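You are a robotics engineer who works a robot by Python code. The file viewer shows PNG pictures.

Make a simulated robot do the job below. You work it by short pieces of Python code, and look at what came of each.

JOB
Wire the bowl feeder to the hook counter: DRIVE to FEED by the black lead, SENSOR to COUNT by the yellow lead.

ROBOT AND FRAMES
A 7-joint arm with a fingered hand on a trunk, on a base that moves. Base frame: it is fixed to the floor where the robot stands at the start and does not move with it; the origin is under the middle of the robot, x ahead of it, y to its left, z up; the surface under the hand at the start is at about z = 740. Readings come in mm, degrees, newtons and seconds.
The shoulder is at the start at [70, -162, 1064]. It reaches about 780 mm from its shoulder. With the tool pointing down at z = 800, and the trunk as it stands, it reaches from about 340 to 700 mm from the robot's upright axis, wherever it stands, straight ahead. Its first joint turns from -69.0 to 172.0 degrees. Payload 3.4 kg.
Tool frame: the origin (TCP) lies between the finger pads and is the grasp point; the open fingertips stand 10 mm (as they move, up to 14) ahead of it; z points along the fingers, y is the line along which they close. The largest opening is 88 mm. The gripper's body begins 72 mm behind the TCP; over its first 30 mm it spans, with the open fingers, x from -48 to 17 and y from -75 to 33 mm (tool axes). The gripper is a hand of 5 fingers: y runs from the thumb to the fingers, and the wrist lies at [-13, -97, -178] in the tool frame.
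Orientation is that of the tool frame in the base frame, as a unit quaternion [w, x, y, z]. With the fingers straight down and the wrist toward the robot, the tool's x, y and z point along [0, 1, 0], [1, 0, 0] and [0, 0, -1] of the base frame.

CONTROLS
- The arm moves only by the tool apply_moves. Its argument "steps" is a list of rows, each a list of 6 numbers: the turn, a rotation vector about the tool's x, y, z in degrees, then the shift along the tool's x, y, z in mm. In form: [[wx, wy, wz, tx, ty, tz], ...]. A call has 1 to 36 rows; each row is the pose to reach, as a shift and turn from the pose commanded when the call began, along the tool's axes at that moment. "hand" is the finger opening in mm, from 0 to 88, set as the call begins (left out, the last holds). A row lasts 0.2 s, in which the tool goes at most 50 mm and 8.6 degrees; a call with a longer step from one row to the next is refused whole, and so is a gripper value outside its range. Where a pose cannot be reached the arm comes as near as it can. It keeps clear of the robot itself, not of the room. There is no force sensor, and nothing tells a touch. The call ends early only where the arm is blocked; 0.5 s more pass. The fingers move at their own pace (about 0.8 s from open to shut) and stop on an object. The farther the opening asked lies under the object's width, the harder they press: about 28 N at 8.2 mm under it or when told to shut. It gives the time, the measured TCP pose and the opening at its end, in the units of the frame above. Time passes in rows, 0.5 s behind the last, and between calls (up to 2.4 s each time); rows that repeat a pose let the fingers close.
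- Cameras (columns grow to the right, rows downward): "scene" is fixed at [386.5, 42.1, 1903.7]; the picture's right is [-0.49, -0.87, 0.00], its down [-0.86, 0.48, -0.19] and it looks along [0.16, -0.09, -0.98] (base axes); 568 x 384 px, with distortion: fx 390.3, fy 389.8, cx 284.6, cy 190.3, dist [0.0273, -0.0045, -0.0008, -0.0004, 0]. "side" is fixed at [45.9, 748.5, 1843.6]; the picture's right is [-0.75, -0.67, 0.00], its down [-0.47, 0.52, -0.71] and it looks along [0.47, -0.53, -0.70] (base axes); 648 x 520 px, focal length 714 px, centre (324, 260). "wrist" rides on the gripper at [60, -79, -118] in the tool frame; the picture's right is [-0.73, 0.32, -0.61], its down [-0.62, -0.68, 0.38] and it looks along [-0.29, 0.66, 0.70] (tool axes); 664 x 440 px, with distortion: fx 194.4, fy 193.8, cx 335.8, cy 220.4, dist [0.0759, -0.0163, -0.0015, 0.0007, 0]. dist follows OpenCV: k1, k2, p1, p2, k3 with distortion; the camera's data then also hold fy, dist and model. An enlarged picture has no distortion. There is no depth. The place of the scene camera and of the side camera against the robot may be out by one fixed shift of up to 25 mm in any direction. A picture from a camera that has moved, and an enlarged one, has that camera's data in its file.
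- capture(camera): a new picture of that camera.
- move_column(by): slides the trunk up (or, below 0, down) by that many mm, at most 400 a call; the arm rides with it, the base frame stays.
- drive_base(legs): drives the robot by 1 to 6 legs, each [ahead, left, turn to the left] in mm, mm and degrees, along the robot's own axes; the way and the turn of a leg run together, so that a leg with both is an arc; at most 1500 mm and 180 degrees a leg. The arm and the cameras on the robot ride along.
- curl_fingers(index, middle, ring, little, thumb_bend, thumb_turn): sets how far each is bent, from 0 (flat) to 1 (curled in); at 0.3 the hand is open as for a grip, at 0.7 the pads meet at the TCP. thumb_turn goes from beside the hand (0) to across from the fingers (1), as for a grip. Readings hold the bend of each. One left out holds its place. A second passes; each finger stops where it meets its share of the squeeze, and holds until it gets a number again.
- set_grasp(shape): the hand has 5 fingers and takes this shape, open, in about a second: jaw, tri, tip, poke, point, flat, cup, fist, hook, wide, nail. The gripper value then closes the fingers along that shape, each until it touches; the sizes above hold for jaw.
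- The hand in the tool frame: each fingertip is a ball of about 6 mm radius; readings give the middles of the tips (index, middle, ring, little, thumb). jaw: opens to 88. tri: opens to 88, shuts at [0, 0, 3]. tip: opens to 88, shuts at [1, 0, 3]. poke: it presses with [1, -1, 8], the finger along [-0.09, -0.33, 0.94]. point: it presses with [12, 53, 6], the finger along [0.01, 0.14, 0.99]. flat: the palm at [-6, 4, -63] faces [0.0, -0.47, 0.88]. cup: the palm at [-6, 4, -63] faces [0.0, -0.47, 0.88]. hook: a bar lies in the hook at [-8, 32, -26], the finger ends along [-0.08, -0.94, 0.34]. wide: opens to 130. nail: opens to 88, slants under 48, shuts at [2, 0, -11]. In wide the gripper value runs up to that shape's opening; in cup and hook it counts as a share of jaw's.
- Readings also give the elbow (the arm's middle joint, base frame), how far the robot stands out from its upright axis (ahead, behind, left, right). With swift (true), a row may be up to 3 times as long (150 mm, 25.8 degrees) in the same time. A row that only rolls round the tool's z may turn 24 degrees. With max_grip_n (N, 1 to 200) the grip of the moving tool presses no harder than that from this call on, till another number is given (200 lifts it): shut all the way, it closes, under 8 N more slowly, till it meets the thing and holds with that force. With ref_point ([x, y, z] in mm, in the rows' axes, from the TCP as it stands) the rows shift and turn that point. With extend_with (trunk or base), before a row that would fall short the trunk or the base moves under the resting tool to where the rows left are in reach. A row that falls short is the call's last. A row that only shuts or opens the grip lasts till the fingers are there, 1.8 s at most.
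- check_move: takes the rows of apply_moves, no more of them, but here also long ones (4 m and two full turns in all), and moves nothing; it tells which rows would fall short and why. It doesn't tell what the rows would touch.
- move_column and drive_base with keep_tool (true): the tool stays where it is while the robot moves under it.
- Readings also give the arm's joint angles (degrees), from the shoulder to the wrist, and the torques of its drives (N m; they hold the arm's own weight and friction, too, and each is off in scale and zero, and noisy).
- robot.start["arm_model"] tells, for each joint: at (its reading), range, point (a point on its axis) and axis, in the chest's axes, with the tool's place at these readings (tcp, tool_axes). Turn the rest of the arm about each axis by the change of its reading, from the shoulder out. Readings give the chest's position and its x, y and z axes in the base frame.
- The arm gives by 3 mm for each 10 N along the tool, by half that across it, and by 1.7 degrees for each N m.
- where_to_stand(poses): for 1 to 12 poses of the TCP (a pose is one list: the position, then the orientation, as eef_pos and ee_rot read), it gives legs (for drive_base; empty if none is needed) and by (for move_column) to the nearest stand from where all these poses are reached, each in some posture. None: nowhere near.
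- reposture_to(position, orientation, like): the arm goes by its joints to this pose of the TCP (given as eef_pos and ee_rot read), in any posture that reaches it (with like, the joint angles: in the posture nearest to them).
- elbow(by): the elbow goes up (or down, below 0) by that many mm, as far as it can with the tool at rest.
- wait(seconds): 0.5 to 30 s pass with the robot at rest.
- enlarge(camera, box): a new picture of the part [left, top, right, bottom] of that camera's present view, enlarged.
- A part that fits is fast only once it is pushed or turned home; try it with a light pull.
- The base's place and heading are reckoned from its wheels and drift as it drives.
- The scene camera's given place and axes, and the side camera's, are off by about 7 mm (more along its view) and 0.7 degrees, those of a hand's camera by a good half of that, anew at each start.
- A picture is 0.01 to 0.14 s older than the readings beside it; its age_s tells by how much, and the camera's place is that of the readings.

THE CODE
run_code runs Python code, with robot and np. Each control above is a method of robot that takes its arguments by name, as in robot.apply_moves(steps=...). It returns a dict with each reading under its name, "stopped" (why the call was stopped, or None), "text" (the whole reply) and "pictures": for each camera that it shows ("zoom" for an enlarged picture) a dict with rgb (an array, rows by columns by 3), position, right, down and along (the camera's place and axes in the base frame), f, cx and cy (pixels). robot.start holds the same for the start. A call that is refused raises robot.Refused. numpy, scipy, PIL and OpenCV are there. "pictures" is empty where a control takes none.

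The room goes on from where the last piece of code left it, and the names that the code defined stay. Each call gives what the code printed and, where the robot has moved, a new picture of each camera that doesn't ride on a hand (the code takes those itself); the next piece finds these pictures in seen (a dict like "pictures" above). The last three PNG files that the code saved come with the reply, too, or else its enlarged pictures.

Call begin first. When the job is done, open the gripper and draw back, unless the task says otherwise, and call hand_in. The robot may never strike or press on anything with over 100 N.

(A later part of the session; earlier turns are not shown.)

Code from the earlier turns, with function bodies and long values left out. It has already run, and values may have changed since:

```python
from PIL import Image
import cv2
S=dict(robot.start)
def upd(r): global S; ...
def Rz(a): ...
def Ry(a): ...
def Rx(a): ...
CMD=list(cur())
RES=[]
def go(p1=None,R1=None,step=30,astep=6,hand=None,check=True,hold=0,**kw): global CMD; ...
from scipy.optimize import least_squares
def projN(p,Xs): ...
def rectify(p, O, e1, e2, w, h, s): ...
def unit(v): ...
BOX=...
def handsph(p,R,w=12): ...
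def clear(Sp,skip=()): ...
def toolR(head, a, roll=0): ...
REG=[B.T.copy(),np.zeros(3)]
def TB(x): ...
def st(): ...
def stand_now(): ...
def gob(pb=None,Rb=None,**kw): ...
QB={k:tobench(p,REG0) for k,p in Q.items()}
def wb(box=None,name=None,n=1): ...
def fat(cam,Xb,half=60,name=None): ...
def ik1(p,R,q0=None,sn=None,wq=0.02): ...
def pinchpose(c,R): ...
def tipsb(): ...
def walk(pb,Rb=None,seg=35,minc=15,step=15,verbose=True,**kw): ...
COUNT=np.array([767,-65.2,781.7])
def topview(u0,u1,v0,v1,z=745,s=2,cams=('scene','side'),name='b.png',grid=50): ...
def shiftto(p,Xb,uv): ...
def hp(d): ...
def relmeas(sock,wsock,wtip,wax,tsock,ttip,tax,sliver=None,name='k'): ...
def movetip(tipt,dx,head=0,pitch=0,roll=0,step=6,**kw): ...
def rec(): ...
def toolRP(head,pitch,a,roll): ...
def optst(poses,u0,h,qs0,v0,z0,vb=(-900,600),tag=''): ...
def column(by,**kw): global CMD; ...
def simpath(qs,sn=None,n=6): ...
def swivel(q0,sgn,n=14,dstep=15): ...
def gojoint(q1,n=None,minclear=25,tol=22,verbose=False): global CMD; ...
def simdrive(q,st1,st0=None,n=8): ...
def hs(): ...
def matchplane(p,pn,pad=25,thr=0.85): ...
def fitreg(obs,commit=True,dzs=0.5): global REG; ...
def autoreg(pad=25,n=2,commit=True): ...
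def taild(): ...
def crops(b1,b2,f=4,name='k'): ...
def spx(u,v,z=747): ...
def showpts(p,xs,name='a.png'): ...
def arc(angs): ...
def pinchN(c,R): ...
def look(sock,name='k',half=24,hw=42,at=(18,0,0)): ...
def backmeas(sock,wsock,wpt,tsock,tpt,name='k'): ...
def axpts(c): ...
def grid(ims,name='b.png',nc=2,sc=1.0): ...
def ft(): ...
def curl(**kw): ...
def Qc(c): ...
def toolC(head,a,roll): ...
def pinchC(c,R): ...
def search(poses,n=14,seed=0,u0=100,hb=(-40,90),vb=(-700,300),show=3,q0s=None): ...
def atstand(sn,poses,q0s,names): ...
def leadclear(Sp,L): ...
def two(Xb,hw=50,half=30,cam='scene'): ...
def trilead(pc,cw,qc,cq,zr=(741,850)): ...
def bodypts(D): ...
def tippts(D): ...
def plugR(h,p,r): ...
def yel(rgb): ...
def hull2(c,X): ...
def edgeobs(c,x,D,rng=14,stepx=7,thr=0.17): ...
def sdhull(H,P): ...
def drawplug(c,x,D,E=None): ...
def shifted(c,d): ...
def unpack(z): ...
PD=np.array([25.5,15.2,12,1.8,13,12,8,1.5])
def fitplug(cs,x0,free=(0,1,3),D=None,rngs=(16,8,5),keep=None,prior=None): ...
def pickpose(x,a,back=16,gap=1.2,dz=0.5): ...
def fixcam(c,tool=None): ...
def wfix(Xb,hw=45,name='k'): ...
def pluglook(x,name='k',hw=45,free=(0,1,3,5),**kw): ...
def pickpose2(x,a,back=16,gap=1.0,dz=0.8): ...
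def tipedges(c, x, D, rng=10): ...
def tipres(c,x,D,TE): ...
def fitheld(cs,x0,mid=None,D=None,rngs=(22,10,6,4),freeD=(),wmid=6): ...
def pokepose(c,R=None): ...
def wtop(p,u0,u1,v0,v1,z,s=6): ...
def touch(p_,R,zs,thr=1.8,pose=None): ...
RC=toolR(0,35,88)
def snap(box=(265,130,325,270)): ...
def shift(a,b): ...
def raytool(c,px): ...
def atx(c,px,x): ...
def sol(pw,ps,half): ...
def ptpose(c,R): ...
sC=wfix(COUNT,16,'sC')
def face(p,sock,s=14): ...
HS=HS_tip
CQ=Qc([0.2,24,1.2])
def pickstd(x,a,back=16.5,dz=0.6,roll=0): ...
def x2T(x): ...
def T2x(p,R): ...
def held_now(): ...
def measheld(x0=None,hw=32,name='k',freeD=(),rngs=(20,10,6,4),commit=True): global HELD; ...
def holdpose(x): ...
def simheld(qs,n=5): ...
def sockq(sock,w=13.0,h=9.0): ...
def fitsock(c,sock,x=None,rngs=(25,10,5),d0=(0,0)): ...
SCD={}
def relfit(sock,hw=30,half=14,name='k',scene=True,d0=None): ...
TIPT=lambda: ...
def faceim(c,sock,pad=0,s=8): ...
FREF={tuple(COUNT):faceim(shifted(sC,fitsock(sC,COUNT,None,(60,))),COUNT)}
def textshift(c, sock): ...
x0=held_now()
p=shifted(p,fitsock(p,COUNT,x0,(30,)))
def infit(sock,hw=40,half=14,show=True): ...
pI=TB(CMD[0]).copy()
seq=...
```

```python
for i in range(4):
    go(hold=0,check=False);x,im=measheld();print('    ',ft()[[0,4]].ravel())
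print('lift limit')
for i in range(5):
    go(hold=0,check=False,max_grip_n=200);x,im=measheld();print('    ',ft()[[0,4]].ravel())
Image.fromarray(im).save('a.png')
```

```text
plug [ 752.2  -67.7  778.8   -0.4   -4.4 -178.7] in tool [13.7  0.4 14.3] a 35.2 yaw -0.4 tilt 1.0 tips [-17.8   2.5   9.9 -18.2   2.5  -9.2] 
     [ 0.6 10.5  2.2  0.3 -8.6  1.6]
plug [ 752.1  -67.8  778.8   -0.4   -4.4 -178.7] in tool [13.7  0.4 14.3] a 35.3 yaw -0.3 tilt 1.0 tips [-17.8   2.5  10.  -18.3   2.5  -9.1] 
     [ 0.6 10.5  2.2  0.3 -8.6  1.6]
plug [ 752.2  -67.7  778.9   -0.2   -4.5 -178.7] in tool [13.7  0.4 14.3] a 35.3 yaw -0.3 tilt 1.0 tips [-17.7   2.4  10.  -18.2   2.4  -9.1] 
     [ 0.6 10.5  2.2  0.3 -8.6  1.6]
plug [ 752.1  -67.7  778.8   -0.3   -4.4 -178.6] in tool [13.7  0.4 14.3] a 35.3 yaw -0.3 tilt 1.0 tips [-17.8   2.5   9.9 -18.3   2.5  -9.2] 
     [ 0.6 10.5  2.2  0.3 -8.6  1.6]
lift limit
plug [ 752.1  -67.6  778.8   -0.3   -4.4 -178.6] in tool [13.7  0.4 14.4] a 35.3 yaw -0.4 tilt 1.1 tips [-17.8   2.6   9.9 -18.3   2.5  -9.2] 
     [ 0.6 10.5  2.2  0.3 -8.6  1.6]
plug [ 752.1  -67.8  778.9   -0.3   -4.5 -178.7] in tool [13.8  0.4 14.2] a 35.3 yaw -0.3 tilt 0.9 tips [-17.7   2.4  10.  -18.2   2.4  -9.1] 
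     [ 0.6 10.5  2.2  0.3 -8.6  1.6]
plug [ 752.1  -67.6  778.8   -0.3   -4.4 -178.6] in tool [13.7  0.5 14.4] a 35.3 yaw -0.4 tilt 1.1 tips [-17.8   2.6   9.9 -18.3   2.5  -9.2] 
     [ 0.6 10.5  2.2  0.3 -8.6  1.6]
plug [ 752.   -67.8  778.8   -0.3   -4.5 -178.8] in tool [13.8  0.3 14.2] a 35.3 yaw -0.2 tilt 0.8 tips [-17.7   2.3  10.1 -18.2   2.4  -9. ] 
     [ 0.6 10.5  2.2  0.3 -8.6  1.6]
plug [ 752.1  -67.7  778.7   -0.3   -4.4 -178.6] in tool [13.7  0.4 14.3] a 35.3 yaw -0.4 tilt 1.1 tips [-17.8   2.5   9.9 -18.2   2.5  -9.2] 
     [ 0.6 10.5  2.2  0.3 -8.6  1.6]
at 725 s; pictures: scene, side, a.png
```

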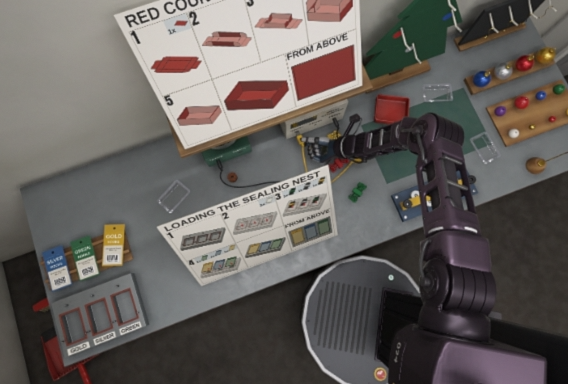

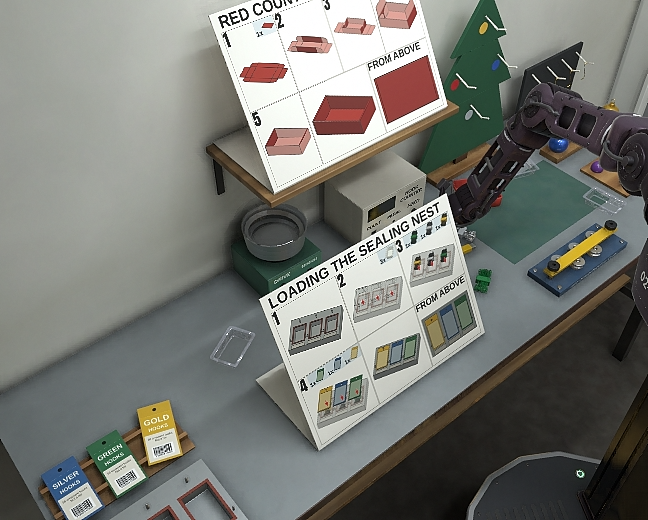

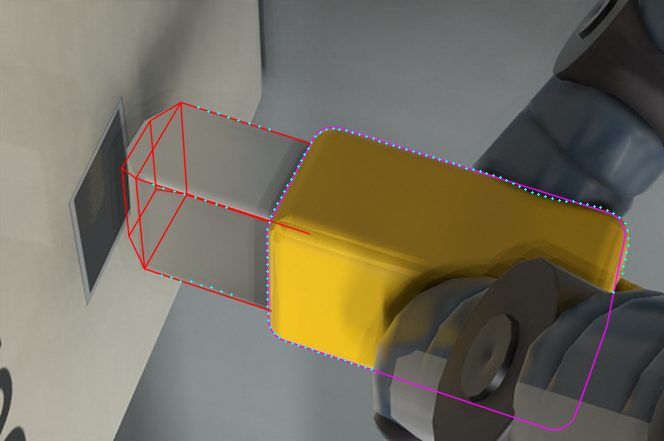

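```python
Sp=handsph(pinchpose([736,-65,787.5],RC),RC,10);print('contact test lowest',[(i,np.round(Sp[i,:3]).tolist(),round(Sp[i,2]-Sp[i,3],1)) for i in np.argsort(Sp[:,2]-Sp[:,3])[:5]])
p0=TB(CMD[0]);R0=REG[0]@CMD[1];tip=p0+R0@TIPT()
for pit,rol in((0,0),(2,-1),(3,-1.5),(4.3,-1.5)):
    R1=Ry(-pit)@Rx(rol)@R0;p1=tip+[0,1,2.1]-R1@TIPT();Sp=handsph(p1,R1,8)
    print(pit,rol,[(i,np.round(Sp[i,:2]).tolist(),round(Sp[i,2]-Sp[i,3],1)) for i in np.argsort(Sp[:,2]-Sp[:,3])[:5]])
```

```text
contact test lowest [(np.int64(5), [714.0, -82.0, 758.0], np.float64(750.4)), (np.int64(2), [721.0, -92.0, 759.0], np.float64(751.3)), (np.int64(6), [702.0, -101.0, 760.0], np.float64(752.0)), (np.int64(3), [712.0, -109.0, 760.0], np.float64(752.3)), (np.int64(7), [693.0, -115.0, 763.0], np.float64(753.5))]
0 0 [(np.int64(5), [710.0, -82.0], np.float64(747.5)), (np.int64(2), [717.0, -92.0], np.float64(748.1)), (np.int64(3), [708.0, -109.0], np.float64(748.4)), (np.int64(6), [698.0, -101.0], np.float64(749.3)), (np.int64(4), [700.0, -125.0], np.float64(751.0))]
2 -1 [(np.int64(5), [711.0, -83.0], np.float64(745.9)), (np.int64(2), [718.0, -92.0], np.float64(746.9)), (np.int64(3), [709.0, -109.0], np.float64(747.3)), (np.int64(6), [699.0, -101.0], np.float64(747.7)), (np.int64(7), [689.0, -115.0], np.float64(749.3))]
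3 -1.5 [(np.int64(5), [711.0, -83.0], np.float64(745.1)), (np.int64(2), [718.0, -92.0], np.float64(746.3)), (np.int64(3), [709.0, -110.0], np.float64(746.7)), (np.int64(6), [699.0, -101.0], np.float64(746.8)), (np.int64(7), [689.0, -115.0], np.float64(748.4))]
4.3 -1.5 [(np.int64(5), [712.0, -83.0], np.float64(743.9)), (np.int64(2), [719.0, -92.0], np.float64(745.2)), (np.int64(6), [700.0, -101.0], np.float64(745.4)), (np.int64(3), [710.0, -110.0], np.float64(745.4)), (np.int64(7), [690.0, -115.0], np.float64(746.7))]
at 725 s; pictures: none, as the robot has not moved
```

```python
movetip(TIPT(),[0,1.0,2.1],pitch=3.3,roll=-1.5,step=1.5,astep=1.5,hold=1)
x1,e=relfit(COUNT);print(S['joint torques'])
```

```text
tip-sock [-2.09  1.26 -0.7 ] h,p,r [-0.2 -1.6  0.2] reading offset [-0.4  0.5  0.5] res [0.8 0.5 0.6] gap 5.7
[2.68, 13.95, 2.52, -1.27, 0.18, -0.57, 0.0]
at 727 s; pictures: scene, side, a.png
```

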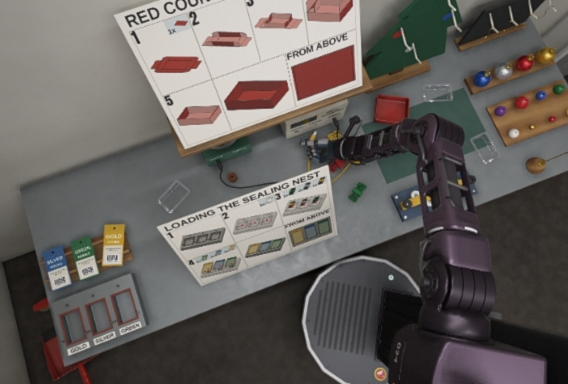

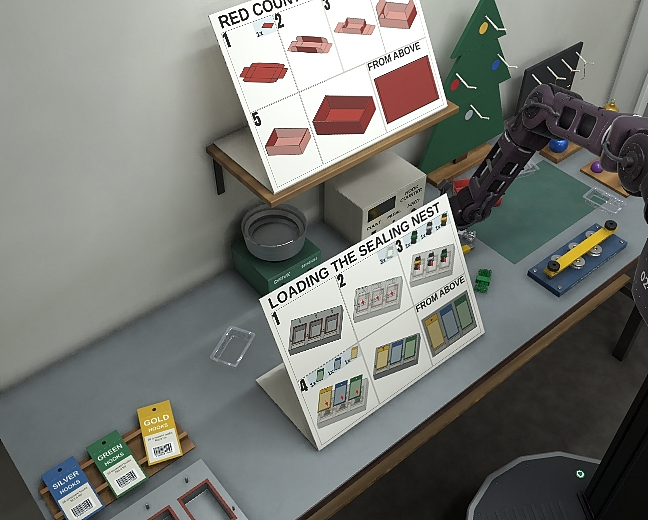

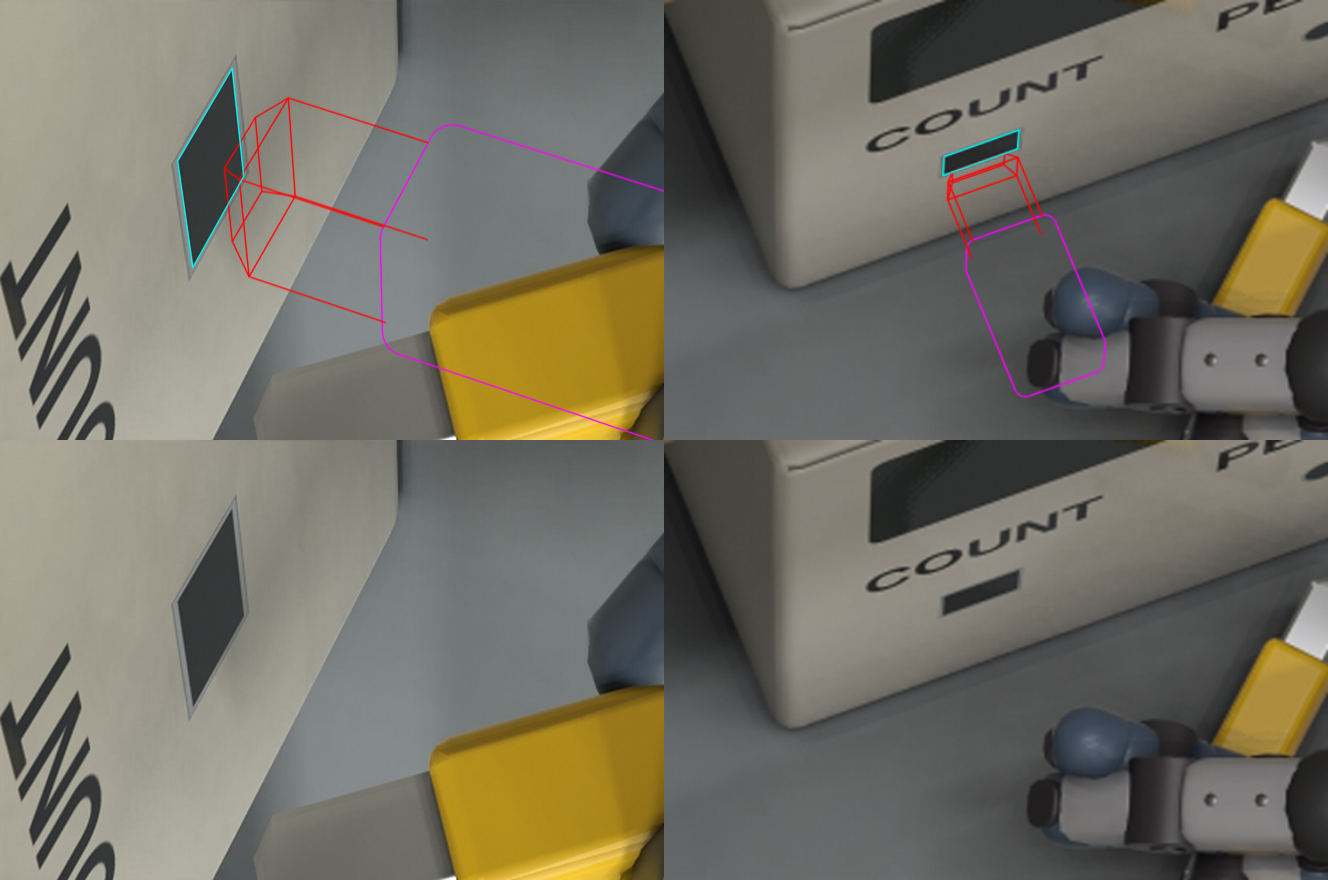

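```python
r=upd(robot.wait(seconds=1));print(ft(),S['bend'],S['gripper_width'])
q=fat('scene',[720,-95,770],32,'kt');p=wb(None,'w',2)
Image.fromarray(p['rgb']).save('a.png');Image.fromarray(q['rgb']).resize((1136,766),Image.BICUBIC).save('b.png')
```

```text
[[  6.1 -18.3  -7.9]
 [ -8.2   3.9 -44. ]
 [-21.1  -5.  -50.2]
 [-29.9  -6.3 -55.7]
 [ -3.8  13.6  -3.7]] [0.79, 0.94, 0.98, 0.99, 0.74, 1.0] 0.0
at 729 s; pictures: scene, side, a.png, b.png
```

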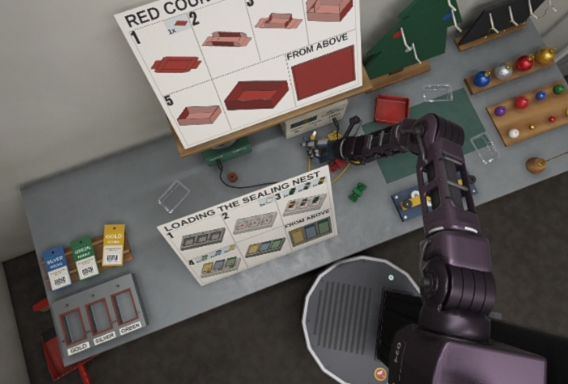

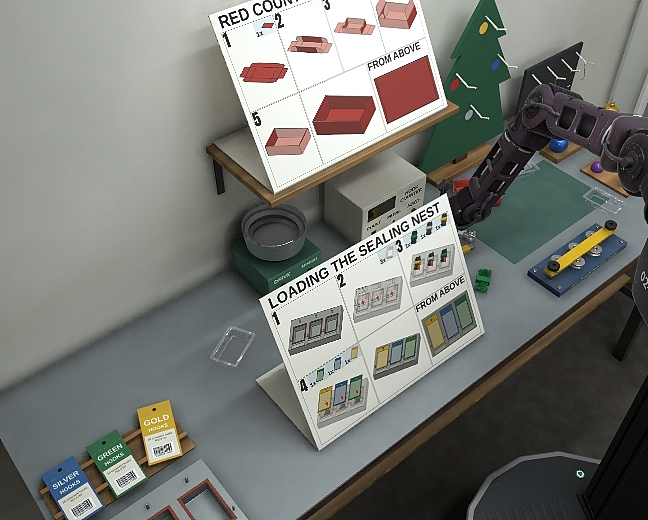

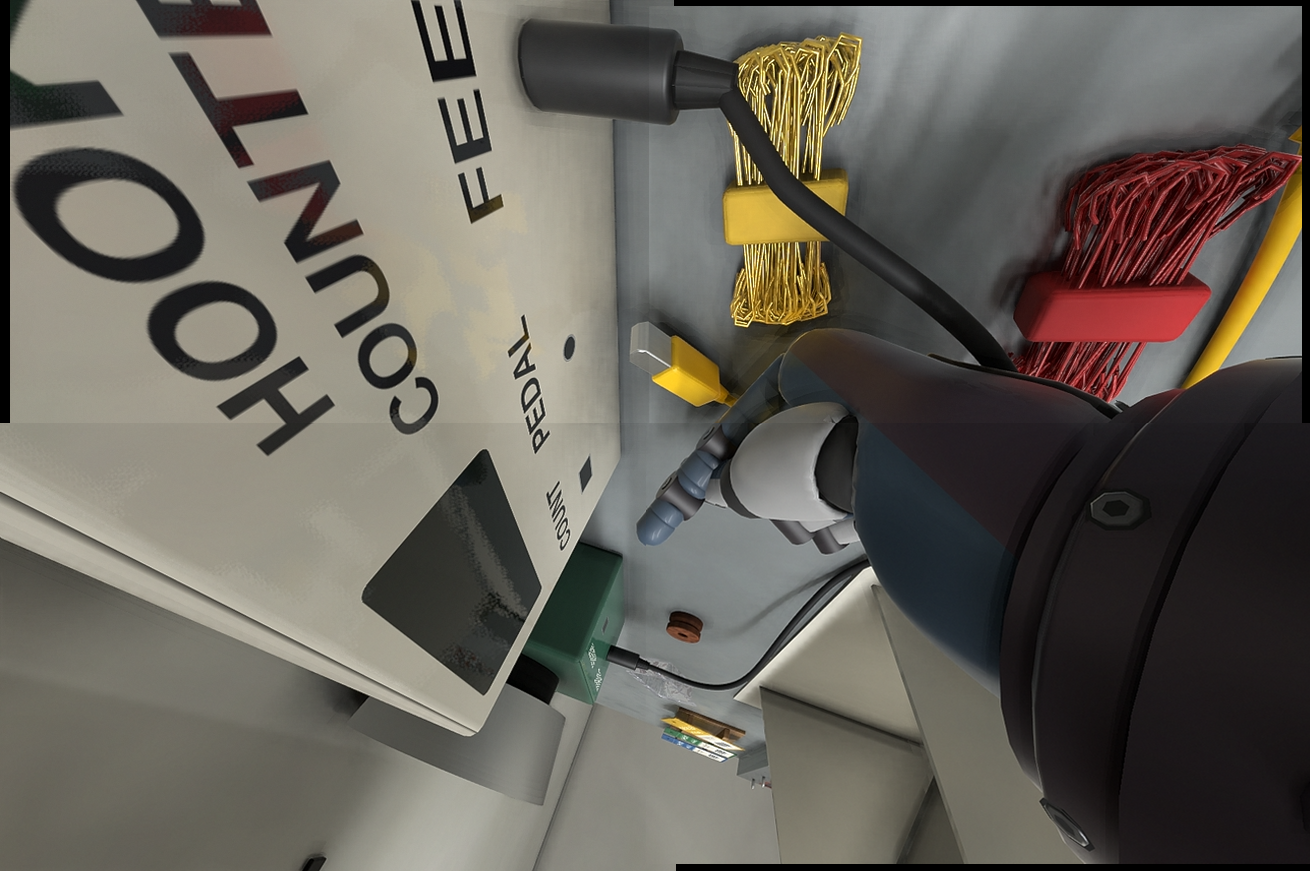

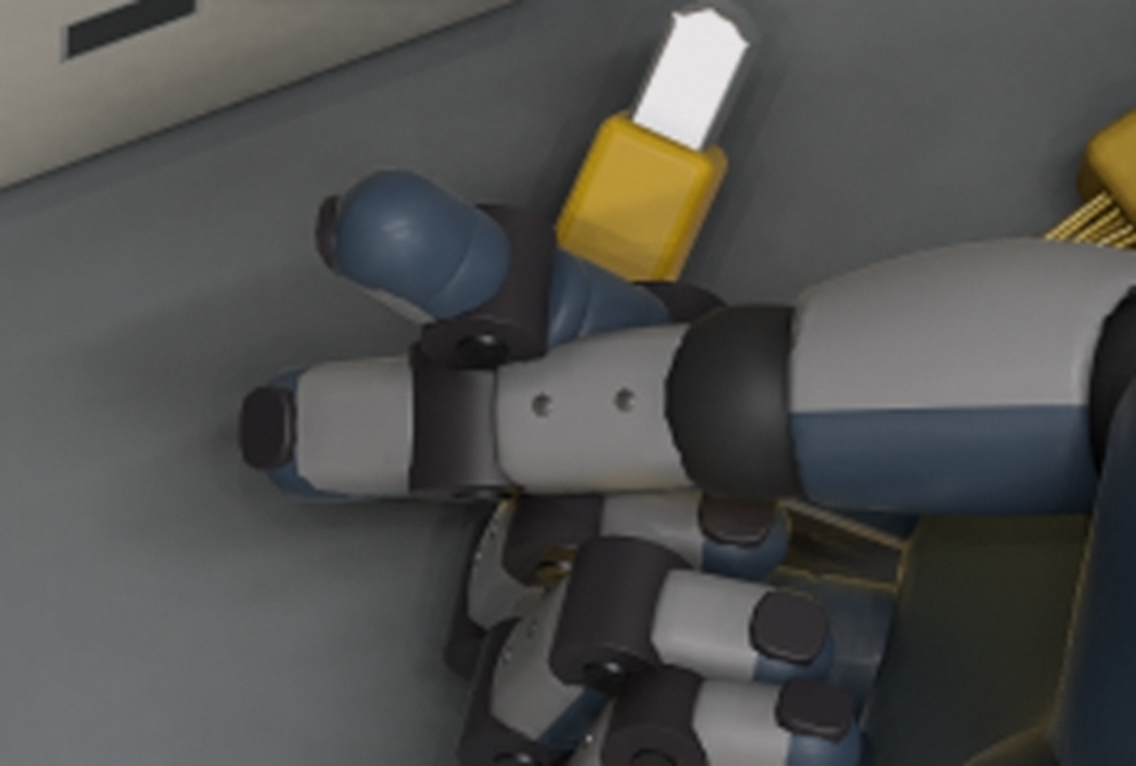

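```python
gob(TB(CMD[0])+[-3,0,14],step=4)
go(hand=30,hold=4,check=False,max_grip_n=15);print(ft()[[0,4]])
walk(TB(CMD[0])+[-12,-15,45],None,minc=20,seg=25,step=8)
Rm=toolR(20,25,55);q1,t=ik1(pinchpose([690,-190,850],Rm),Rm);print(t);simpath([q1],n=10)
gojoint(q1,minclear=22)
topview(520,790,-300,60,z=745,s=3,cams=('scene',));Image.fromarray(wb(None,'w',2)['rgb']).save('a.png')
```

```text
[[  0.5  20.9   3.2]
 [  0.  -20.7   1.7]]
tcp [717.  -83.2 839.3] res [-0.1  0.1 -0.7  0.1 -0.2 -0.1] w 30.0 J [  7  88 -76  91 -79 -31  -8] elbow [ 540. -292. 1188.] cz 1224.9 | arm [(76.9, 'counter', 2), (82.5, 'shelf', 9)] hand [(44.6, 'counter', 17), (53.4, 'gold', 2)]
q [ -15  103  -67   90 -117  -20    2] err 0.3 elbow [ 542. -280. 1266.] wrist [ 632. -291. 1019.] arm [(38.8, 'shelf', 4), (62.9, 'tree', 2)] hand [(80.7, 'silver', 5), (84.1, 'gold', 0)]
[ -15  103  -67   89 -117  -19    1] (38.8, 'shelf', 29) [ 689. -193.  851.]
tcp [ 693.5 -194.   851. ] res  w 29.8 J [ -17  103  -66   90 -116  -20    1] elbow [ 547. -281. 1268.] cz 1230.1 | arm [(38.5, 'shelf', 2), (58.4, 'tree', 2)] hand [(62.0, 'counter', 1), (79.3, 'gold', 0)]
at 740 s; pictures: scene, side, b.png, a.png
```

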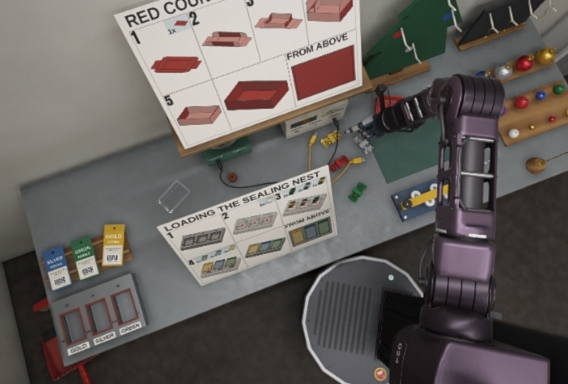

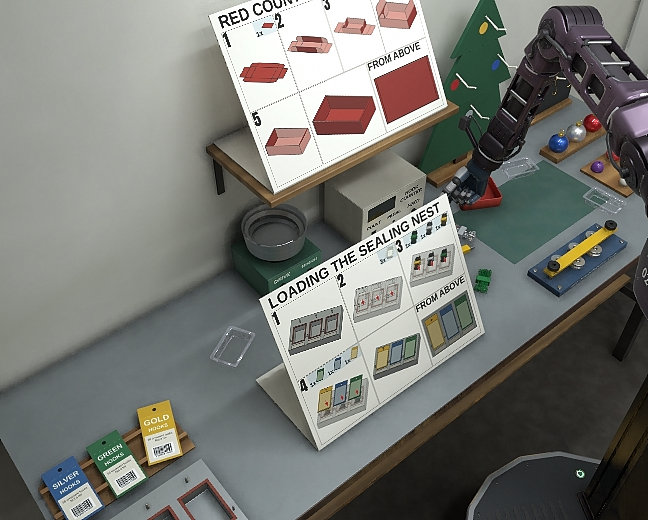

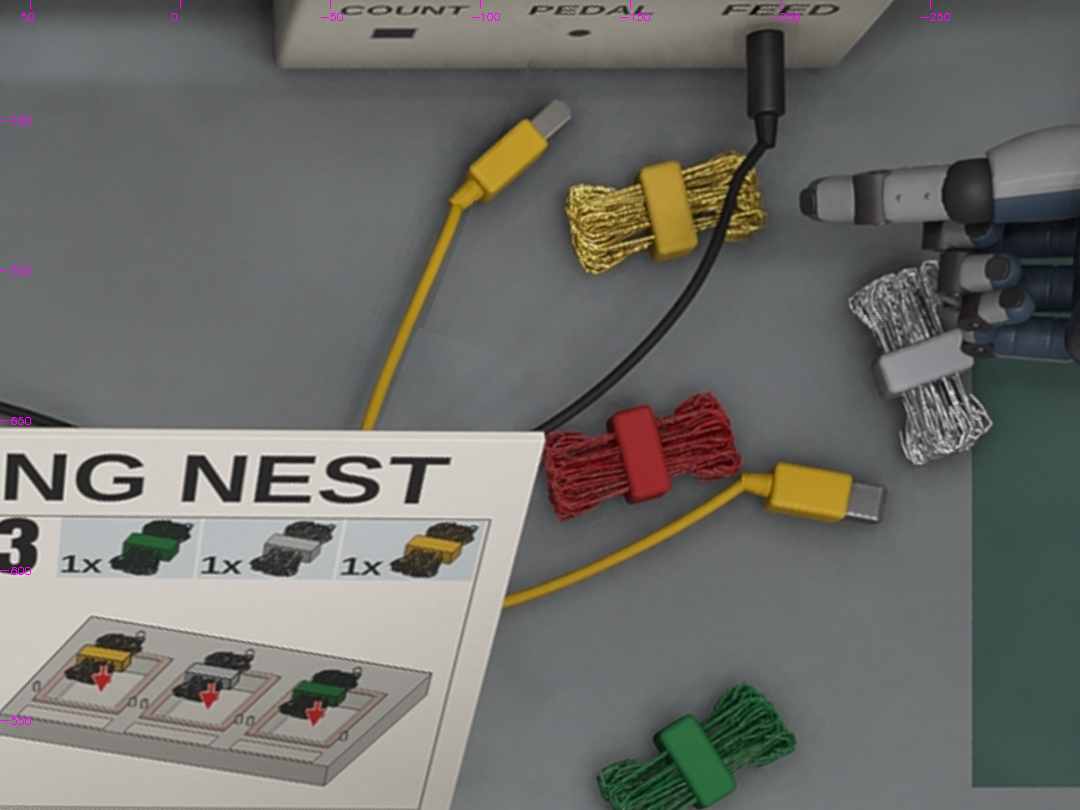

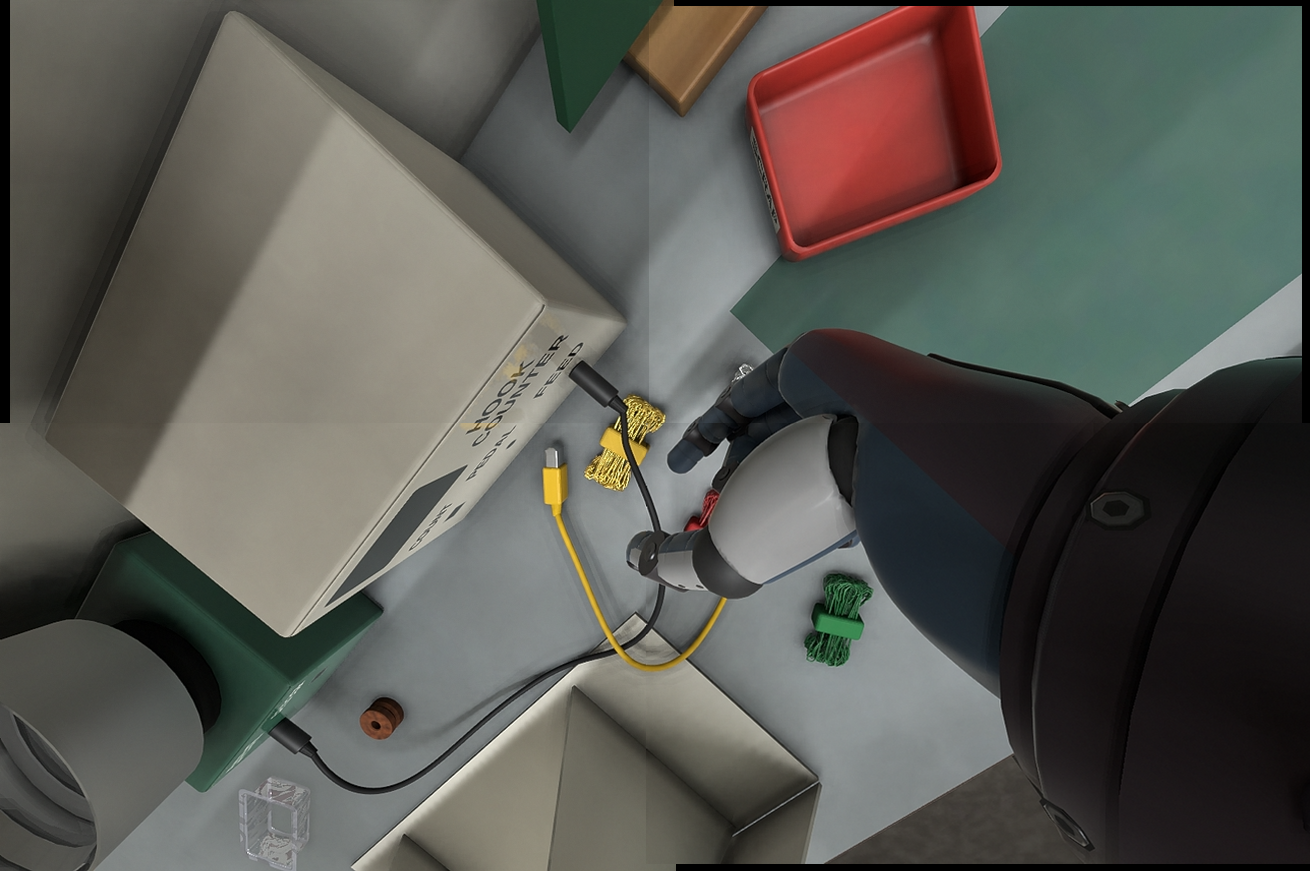

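```python
p=QB['w']=wb(None,'w',2);q=QB['topscene']
def scenept(x,y,u1=790,v1=60,s=3): return np.array([u1-y/s,v1-x/s,745.])
def trilead2(pc,cw,pts,C,zr=(741,850)):
    cw=np.array(cw,float);cwd=np.vstack([np.linspace(cw[i],cw[i+1],40) for i in range(len(cw)-1)]);out=[]
    for X in pts:
        Y=X+(C-X)*((np.arange(*zr,.25)-745)/(C[2]-745))[:,None];e=projN(pc,Y)[0];d=np.linalg.norm(e[:,None]-cwd[None],axis=2).min(1);out.append(Y[d.argmin()]);print(np.round(out[-1],1),round(d.min(),1))
    return np.array(out)
YL=trilead2(p,[(556,512),(568,545),(582,583),(598,620),(612,645),(632,663),(655,668)],[scenept(*k) for k in[(457,207),(440,250),(420,298),(400,345),(385,385),(372,425)]],q['position'])
print('black');BL=trilead2(p,[(620,407),(627,445),(642,480),(655,520),(661,570),(659,610),(648,635),(620,650)],[scenept(*k) for k in[(765,148),(738,180),(722,230),(700,278),(660,335),(600,385),(545,425)]],q['position'])
```

```text
[718.8 -91.  752.8] 0.1
[703.3 -84.6 757.5] 0.3
[686.5 -77.4 761.2] 0.1
[670.3 -70.3 764.2] 0.1
[656.6 -65.  767. ] 0.0
[643.1 -60.5 768.8] 0.2
black
[ 726.  -182.2  793.8] 0.3
[ 717.1 -174.7  789.2] 0.1
[ 699.5 -168.2  795. ] 0.2
[ 682.9 -159.9  800. ] 0.1
[ 660.9 -143.5  816. ] 0.1
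[ 647.3 -126.6  807.2] 1.1
[ 639.2 -113.4  786.8] 1.1
at 740 s; pictures: 1977_zoom.png, 1978_zoom.png, 1979_zoom.png
```

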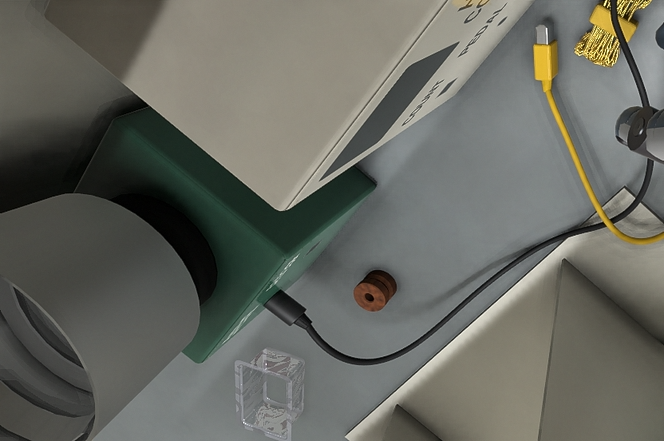

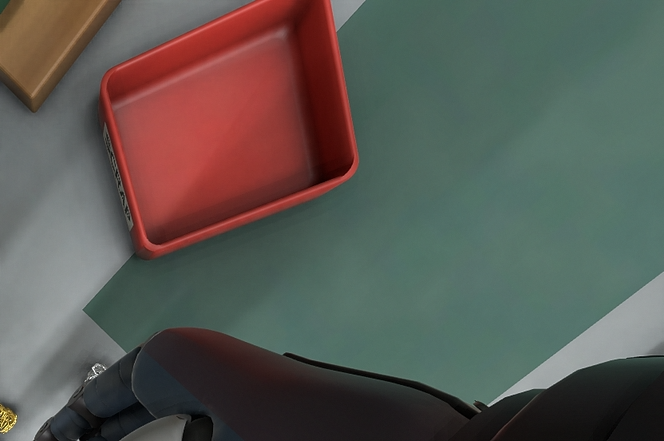

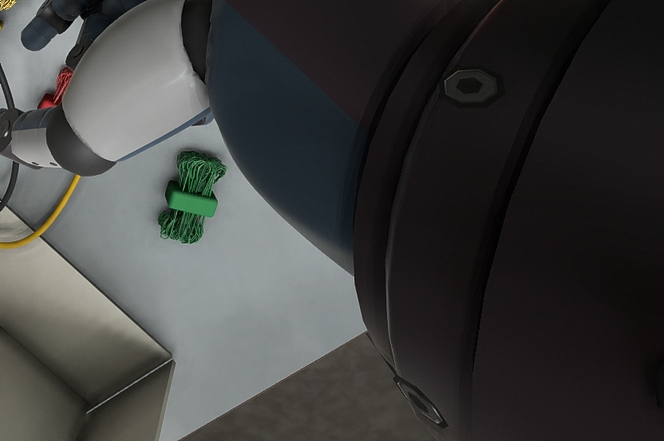

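```python
import inspect
st()
names=[k for k,v in globals().items() if callable(v) and getattr(v,'__module__',None) in (None,'__main__',globals().get('__name__'))]
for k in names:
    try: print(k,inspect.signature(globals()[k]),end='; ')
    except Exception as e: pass
im=topview(520,800,-330,230,750,2.0,['scene','side'])
```

```text
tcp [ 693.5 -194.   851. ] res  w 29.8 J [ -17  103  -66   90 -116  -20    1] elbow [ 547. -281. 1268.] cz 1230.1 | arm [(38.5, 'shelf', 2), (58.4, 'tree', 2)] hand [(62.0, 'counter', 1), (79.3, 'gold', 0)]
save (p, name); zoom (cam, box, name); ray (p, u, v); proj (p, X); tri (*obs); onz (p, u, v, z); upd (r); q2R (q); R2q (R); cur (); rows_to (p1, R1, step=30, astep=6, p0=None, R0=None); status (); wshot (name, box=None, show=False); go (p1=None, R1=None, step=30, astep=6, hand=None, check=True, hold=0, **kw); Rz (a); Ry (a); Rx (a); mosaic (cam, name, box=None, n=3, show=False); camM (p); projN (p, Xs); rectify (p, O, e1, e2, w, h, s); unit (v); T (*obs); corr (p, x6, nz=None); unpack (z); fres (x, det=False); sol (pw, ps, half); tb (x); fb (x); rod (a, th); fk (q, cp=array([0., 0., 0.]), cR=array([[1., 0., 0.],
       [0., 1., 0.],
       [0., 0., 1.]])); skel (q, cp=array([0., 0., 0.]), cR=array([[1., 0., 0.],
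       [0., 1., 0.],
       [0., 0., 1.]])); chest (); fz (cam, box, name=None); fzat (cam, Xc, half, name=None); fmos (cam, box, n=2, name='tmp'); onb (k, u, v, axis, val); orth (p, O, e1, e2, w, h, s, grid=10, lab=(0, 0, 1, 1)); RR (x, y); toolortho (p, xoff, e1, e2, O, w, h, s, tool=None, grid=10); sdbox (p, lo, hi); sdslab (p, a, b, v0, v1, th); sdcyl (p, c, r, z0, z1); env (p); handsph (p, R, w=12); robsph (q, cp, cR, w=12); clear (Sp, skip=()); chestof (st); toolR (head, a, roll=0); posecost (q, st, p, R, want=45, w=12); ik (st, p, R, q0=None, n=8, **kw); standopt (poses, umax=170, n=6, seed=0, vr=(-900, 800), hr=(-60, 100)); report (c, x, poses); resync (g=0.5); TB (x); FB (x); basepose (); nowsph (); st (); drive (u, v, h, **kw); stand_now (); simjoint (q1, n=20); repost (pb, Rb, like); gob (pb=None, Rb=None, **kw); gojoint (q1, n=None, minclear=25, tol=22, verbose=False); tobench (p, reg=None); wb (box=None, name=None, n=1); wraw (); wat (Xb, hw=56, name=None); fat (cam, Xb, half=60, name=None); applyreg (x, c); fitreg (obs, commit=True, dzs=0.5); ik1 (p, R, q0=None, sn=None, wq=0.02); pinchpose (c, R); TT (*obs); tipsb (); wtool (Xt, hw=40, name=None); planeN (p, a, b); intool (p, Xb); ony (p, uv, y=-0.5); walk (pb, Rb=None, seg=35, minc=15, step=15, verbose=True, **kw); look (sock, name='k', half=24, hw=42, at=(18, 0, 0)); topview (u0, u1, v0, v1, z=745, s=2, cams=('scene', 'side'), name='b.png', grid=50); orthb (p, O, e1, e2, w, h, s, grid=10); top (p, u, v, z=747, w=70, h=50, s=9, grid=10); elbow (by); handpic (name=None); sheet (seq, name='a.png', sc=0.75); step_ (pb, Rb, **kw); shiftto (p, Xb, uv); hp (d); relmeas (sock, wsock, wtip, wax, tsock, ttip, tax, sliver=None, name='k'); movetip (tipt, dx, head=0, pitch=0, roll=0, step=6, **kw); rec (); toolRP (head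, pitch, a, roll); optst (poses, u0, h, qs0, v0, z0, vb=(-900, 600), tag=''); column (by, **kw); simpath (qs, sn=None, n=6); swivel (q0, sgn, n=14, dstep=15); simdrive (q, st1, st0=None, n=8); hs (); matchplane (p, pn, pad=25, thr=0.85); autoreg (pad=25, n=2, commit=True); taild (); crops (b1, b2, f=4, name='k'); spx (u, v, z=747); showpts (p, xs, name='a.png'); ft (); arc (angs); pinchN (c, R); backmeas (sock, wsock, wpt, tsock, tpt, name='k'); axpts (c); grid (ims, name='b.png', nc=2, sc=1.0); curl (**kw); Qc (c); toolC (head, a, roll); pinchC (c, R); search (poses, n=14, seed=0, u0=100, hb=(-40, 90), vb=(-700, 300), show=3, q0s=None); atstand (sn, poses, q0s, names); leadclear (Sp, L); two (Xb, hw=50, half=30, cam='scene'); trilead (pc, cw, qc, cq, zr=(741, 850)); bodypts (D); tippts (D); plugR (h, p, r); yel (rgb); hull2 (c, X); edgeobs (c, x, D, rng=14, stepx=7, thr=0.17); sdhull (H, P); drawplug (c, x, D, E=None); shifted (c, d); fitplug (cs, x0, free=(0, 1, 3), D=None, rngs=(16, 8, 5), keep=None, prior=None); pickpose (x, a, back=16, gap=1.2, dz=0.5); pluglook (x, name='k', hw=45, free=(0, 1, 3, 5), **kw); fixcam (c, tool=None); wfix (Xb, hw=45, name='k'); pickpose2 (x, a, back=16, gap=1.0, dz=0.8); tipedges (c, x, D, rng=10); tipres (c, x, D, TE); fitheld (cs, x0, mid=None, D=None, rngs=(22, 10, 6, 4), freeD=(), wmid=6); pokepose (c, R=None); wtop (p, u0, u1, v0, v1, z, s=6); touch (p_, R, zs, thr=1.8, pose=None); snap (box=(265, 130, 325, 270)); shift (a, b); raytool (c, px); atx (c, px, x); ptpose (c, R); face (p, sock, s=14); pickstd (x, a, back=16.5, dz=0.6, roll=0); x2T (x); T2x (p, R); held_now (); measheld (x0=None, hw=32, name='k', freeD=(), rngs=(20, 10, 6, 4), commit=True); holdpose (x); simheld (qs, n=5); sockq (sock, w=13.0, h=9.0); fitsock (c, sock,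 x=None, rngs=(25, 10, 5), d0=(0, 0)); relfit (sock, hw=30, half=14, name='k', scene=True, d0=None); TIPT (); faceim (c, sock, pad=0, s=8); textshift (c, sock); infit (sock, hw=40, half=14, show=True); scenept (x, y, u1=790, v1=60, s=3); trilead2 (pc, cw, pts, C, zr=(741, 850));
at 740 s; pictures: b.png
```

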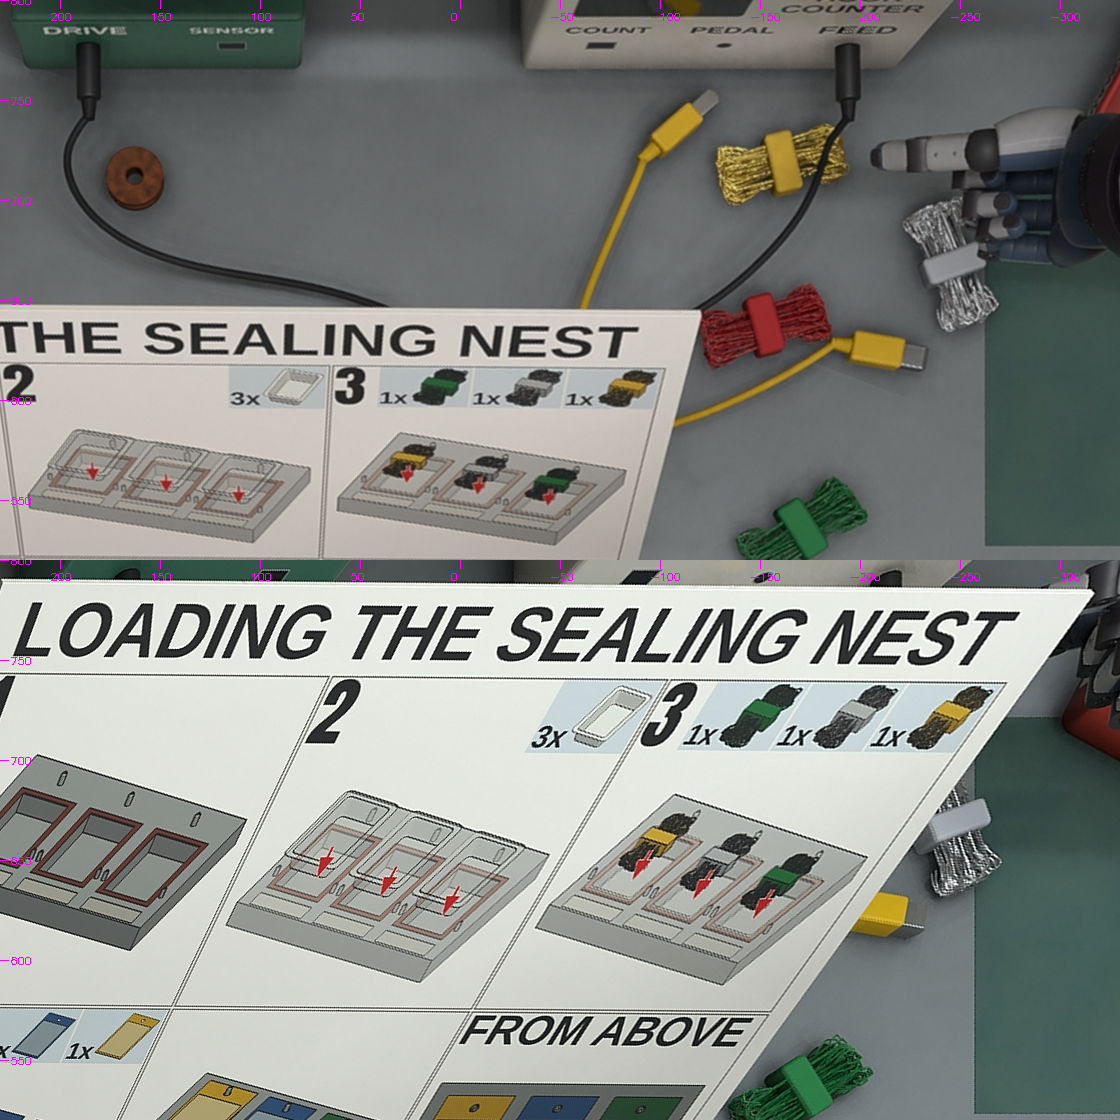

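```python
print(PD); print(BOX); print(np.round(HS,1) if not isinstance(HS,dict) else HS)
wb(None,'w',2)
```

```text
[25.5 15.2 12.   1.8 13.  12.   8.   1.5]
{'table': ([372, -1200, 690], [905, 767, 741]), 'wall': ([905, -2000, 0], [1100, 2000, 2500]), 'feeder': ([767, 79, 741], [897, 219, 814]), 'counter': ([767, -223, 741], [897, -31, 868]), 'shelf': ([708, -228, 1056], [905, 238, 1072]), 'bracket': ([740, 195, 1040], [905, 220, 1056]), 'foot': ([441, -70, 741], [631, 351, 746]), 'cards': ([578, 510, 741], [700, 760, 762]), 'nest': ([395, 520, 741], [550, 765, 778]), 'blister': ([675, 295, 741], [760, 396, 758]), 'gold': ([699, -191, 741], [736, -126, 749]), 'red': ([622, -188, 741], [665, -122, 748]), 'silver': ([638, -270, 741], [710, -223, 748]), 'green': ([508, -207, 741], [563, -139, 748]), 'tray': ([688, -440, 741], [800, -308, 772]), 'tree': ([790, -560, 741], [905, -290, 1150]), 'straightener': ([405, -520, 741], [495, -260, 795]), 'grommet': ([699, 148, 741], [729, 178, 756]), 'baubles': ([500, -1000, 741], [905, -620, 830])}
[[   0.    12.     3.     6.5]
 [   2.    18.    -9.     7. ]
 [   3.    29.   -27.     8. ]
 [   6.    28.   -46.     8. ]
 [   9.    25.   -64.     9. ]
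 [  -8.    29.   -23.     8. ]
 [  -7.    28.   -45.     8. ]
 [  -7.    26.   -62.     9. ]
 [ -22.    24.   -29.     8. ]
 [ -20.    18.   -50.     8. ]
 [ -19.    20.   -70.     9. ]
 [ -35.    11.   -37.     7. ]
 [ -34.    12.   -55.     8. ]
 [ -36.    14.   -73.    11. ]
 [  -7.     1.   -27.     7. ]
 [ -22.    -4.   -31.     7. ]
 [ -32.    -5.   -38.     7. ]
 [   0.   -12.     3.     6.5]
 [   0.   -22.   -15.     8. ]
 [   0.   -29.   -42.    10. ]
 [   0.   -25.   -62.    14. ]
 [   0.   -10.   -88.    20. ]
 [ -28.   -10.   -88.    20. ]
 [   0.   -36.  -100.    22. ]
 [ -26.   -36.  -100.    22. ]
 [ -13.   -56.  -123.    39. ]
 [ -13.   -72.  -145.    40. ]
 [  63.5  -87.  -126.    20. ]
 [  35.   -75.  -135.    10. ]
 [  60.  -103.  -150.     8. ]]
at 740 s; pictures: 1989_zoom.png, 1990_zoom.png, 1991_zoom.png
```

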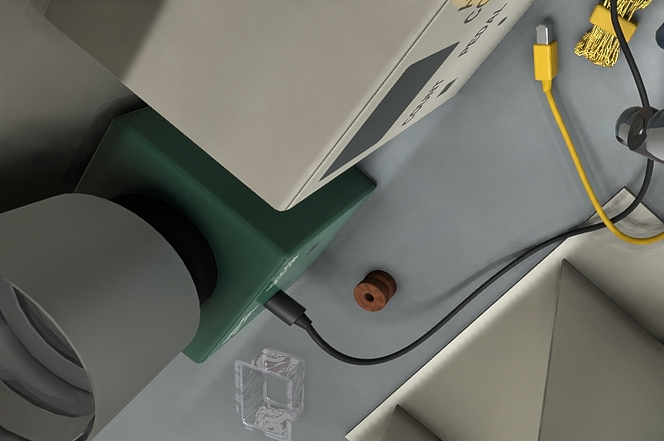

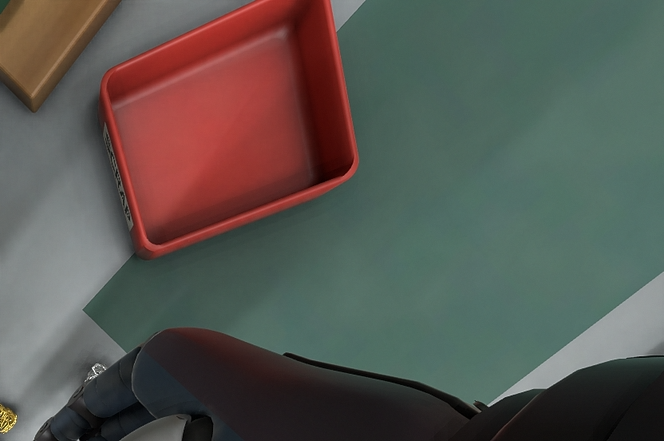

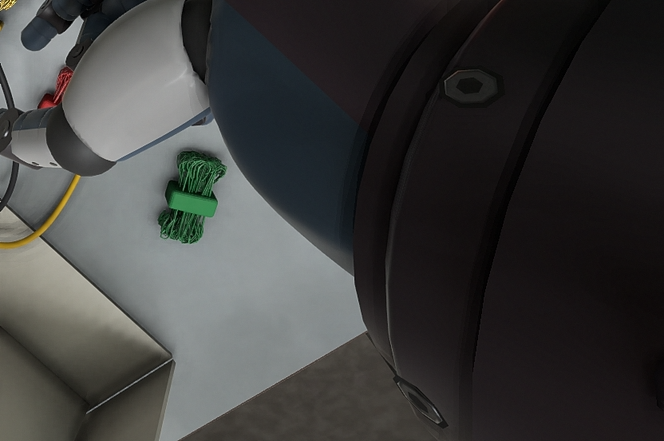

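```python
def mx(x,a,back=17,dz=0.8,roll=0):
    R=toolR(x[3]+180,-a,roll)@CQ.T;return pinchC(np.array(x[:3],float)+Rz(x[3])@[-back,0,dz],R),R
sn=stand_now();print(np.round(sn,1))
for a in (35,45):
    for nm,x in (('COUNT',[765,-65.2,781.7,0]),('SENSOR',[765,114.4,781.7,0])):
        P=mx(x,a);print(nm,a,clear(handsph(*P,16))[:4])
        search([P],n=10,show=2,u0=93)
```

```text
[  93.5 -121.1   59.4 1230.1]
COUNT 35 [(6.2, 'counter', 11), (34.6, 'table', 17), (51.8, 'gold', 18), (79.9, 'red', 27)]
  cost 0.3 [  93. -189.   25. 1036.]
       [ 69  45 -77  83  66 -36 -35] el [ 511. -388.  957.] [(43.3, 'counter', 0), (79.9, 'red', 2)]
  cost 0.4 [  93. -180.   48. 1099.]
       [  76   77 -108   93   41  -12    2] el [ 539. -363. 1068.] [(43.3, 'counter', 0), (72.3, 'shelf', 8)]
SENSOR 35 [(4.3, 'bowl', 11), (11.9, 'feeder', 17), (11.9, 'leg', 27), (32.1, 'grommet', 0)]
  cost 71.8 [  93. -238.   66.  928.]
       [ 68  69 -58  84  60 -53 -20] el [ 576. -237.  893.] [(14.0, 'leg', 2), (41.5, 'sign', 9)]
  cost 71.8 [  93. -239.   66.  925.]
       [ 70  69 -60  83  61 -53 -20] el [ 576. -237.  893.] [(14.1, 'leg', 2), (41.5, 'sign', 9)]
COUNT 45 [(11.8, 'counter', 17), (34.7, 'table', 17), (50.3, 'gold', 18), (57.7, 'red', 27)]
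  cost 0.2 [  93.  -53.    6. 1006.]
       [ 70  38 -75  83  75 -33 -59] el [ 439. -349.  923.] [(50.6, 'straightener', 15), (57.7, 'red', 2)]
  cost 0.4 [  93. -136.   49. 1035.]
       [  75   91 -100  106   29  -16    5] el [ 507. -374. 1025.] [(57.7, 'red', 2), (58.5, 'counter', 0)]
SENSOR 45 [(-3.7, 'leg', 27), (11.8, 'feeder', 17), (13.2, 'bowl', 11), (31.5, 'grommet', 1)]
  cost 247.2 [  93. -249.   67.  918.]
       [ 72  71 -67  88  49 -50 -13] el [ 576. -248.  891.] [(1.7, 'leg', 2), (34.4, 'sign', 5)]
  cost 247.2 [  93. -249.   67.  918.]
       [ 72  71 -66  88  49 -50 -13] el [ 576. -248.  891.] [(1.7, 'leg', 2), (34.4, 'sign', 5)]
at 740 s; pictures: none, as the robot has not moved
```

```python
xB=np.array([738+12.75*np.cos(np.radians(-47)),-110+12.75*np.sin(np.radians(-47)),748.6,-47,0,90])
q0=[75,85,-100,100,35,-15,0]
for a in (30,40,45):
    Ps=[mx(xB,a),mx([730,-80,747,-15],a),mx([765,-65.2,781.7,0],a),mx([633,-224,747,-60],a)]
    print(a,[clear(handsph(*P,28))[:3] for P in Ps[:1]])
    atstand(sn,Ps,[q0]*4,['B','mid','COUNT','A-60'])
```

```text
30 [[(-1.4, 'gold', 17), (1.2, 'table', 17), (5.5, 'counter', 8)]]
    B cost 10 cz 1011 [ 72 104 -98 115  27 -52  50] el [ 508. -338. 1022.] [(31.1, 'sign', 5), (60.6, 'foot', 2)]
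    mid cost 1 cz 1032 [  73  107 -105  112   29  -21   25] el [ 497. -351. 1043.] [(57.0, 'green', 2), (61.3, 'sign', 5)]
    COUNT cost 4 cz 1160 [  65   90 -115   85   62   10  -13] el [ 542. -285. 1139.] [(35.9, 'counter', 0), (45.0, 'shelf', 9)]
    A-60 cost 1 cz 1087 [  76  112 -130  130   -3  -64   83] el [ 470. -377. 1094.] [(59.0, 'green', 2), (62.7, 'table', 2)]
40 [[(-1.5, 'gold', 17), (1.3, 'table', 17), (10.3, 'counter', 8)]]
    B cost 58 cz 934 [ 78 106 -91 123  31 -68  36] el [ 501. -346.  946.] [(14.0, 'sign', 5), (38.4, 'foot', 2)]
    mid cost 6 cz 1046 [  67  103 -107  115   -6  -30   53] el [ 507. -338. 1057.] [(35.1, 'green', 2), (41.6, 'table', 2)]
    COUNT cost 0 cz 1046 [  73  106 -103  104   49   -7  -11] el [ 501. -347. 1057.] [(50.8, 'counter', 0), (68.9, 'red', 2)]
    A-60 cost 33 cz 1079 [  77  107 -133  132   -4  -78   80] el [ 489. -359. 1076.] [(41.5, 'green', 2), (41.9, 'table', 2)]
45 [[(-1.5, 'gold', 17), (1.4, 'table', 17), (10.9, 'counter', 0)]]
    B cost 108 cz 909 [ 54 107 -69 125  30 -70  40] el [ 504. -337.  956.] [(7.9, 'sign', 5), (27.1, 'foot', 2)]
    mid cost 21 cz 964 [  79  112 -102  124   19  -36   22] el [ 476. -372.  976.] [(24.4, 'green', 2), (30.5, 'table', 2)]
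    COUNT cost 0 cz 1017 [  80  109 -105  109   43  -12  -10] el [ 487. -361. 1023.] [(57.7, 'red', 2), (58.5, 'counter', 0)]
    A-60 cost 80 cz 1025 [-50 131 -40 139   5 -80 134] el [ 558. -131. 1130.] [(31.1, 'table', 2), (33.0, 'green', 2)]
at 740 s; pictures: none, as the robot has not moved
```

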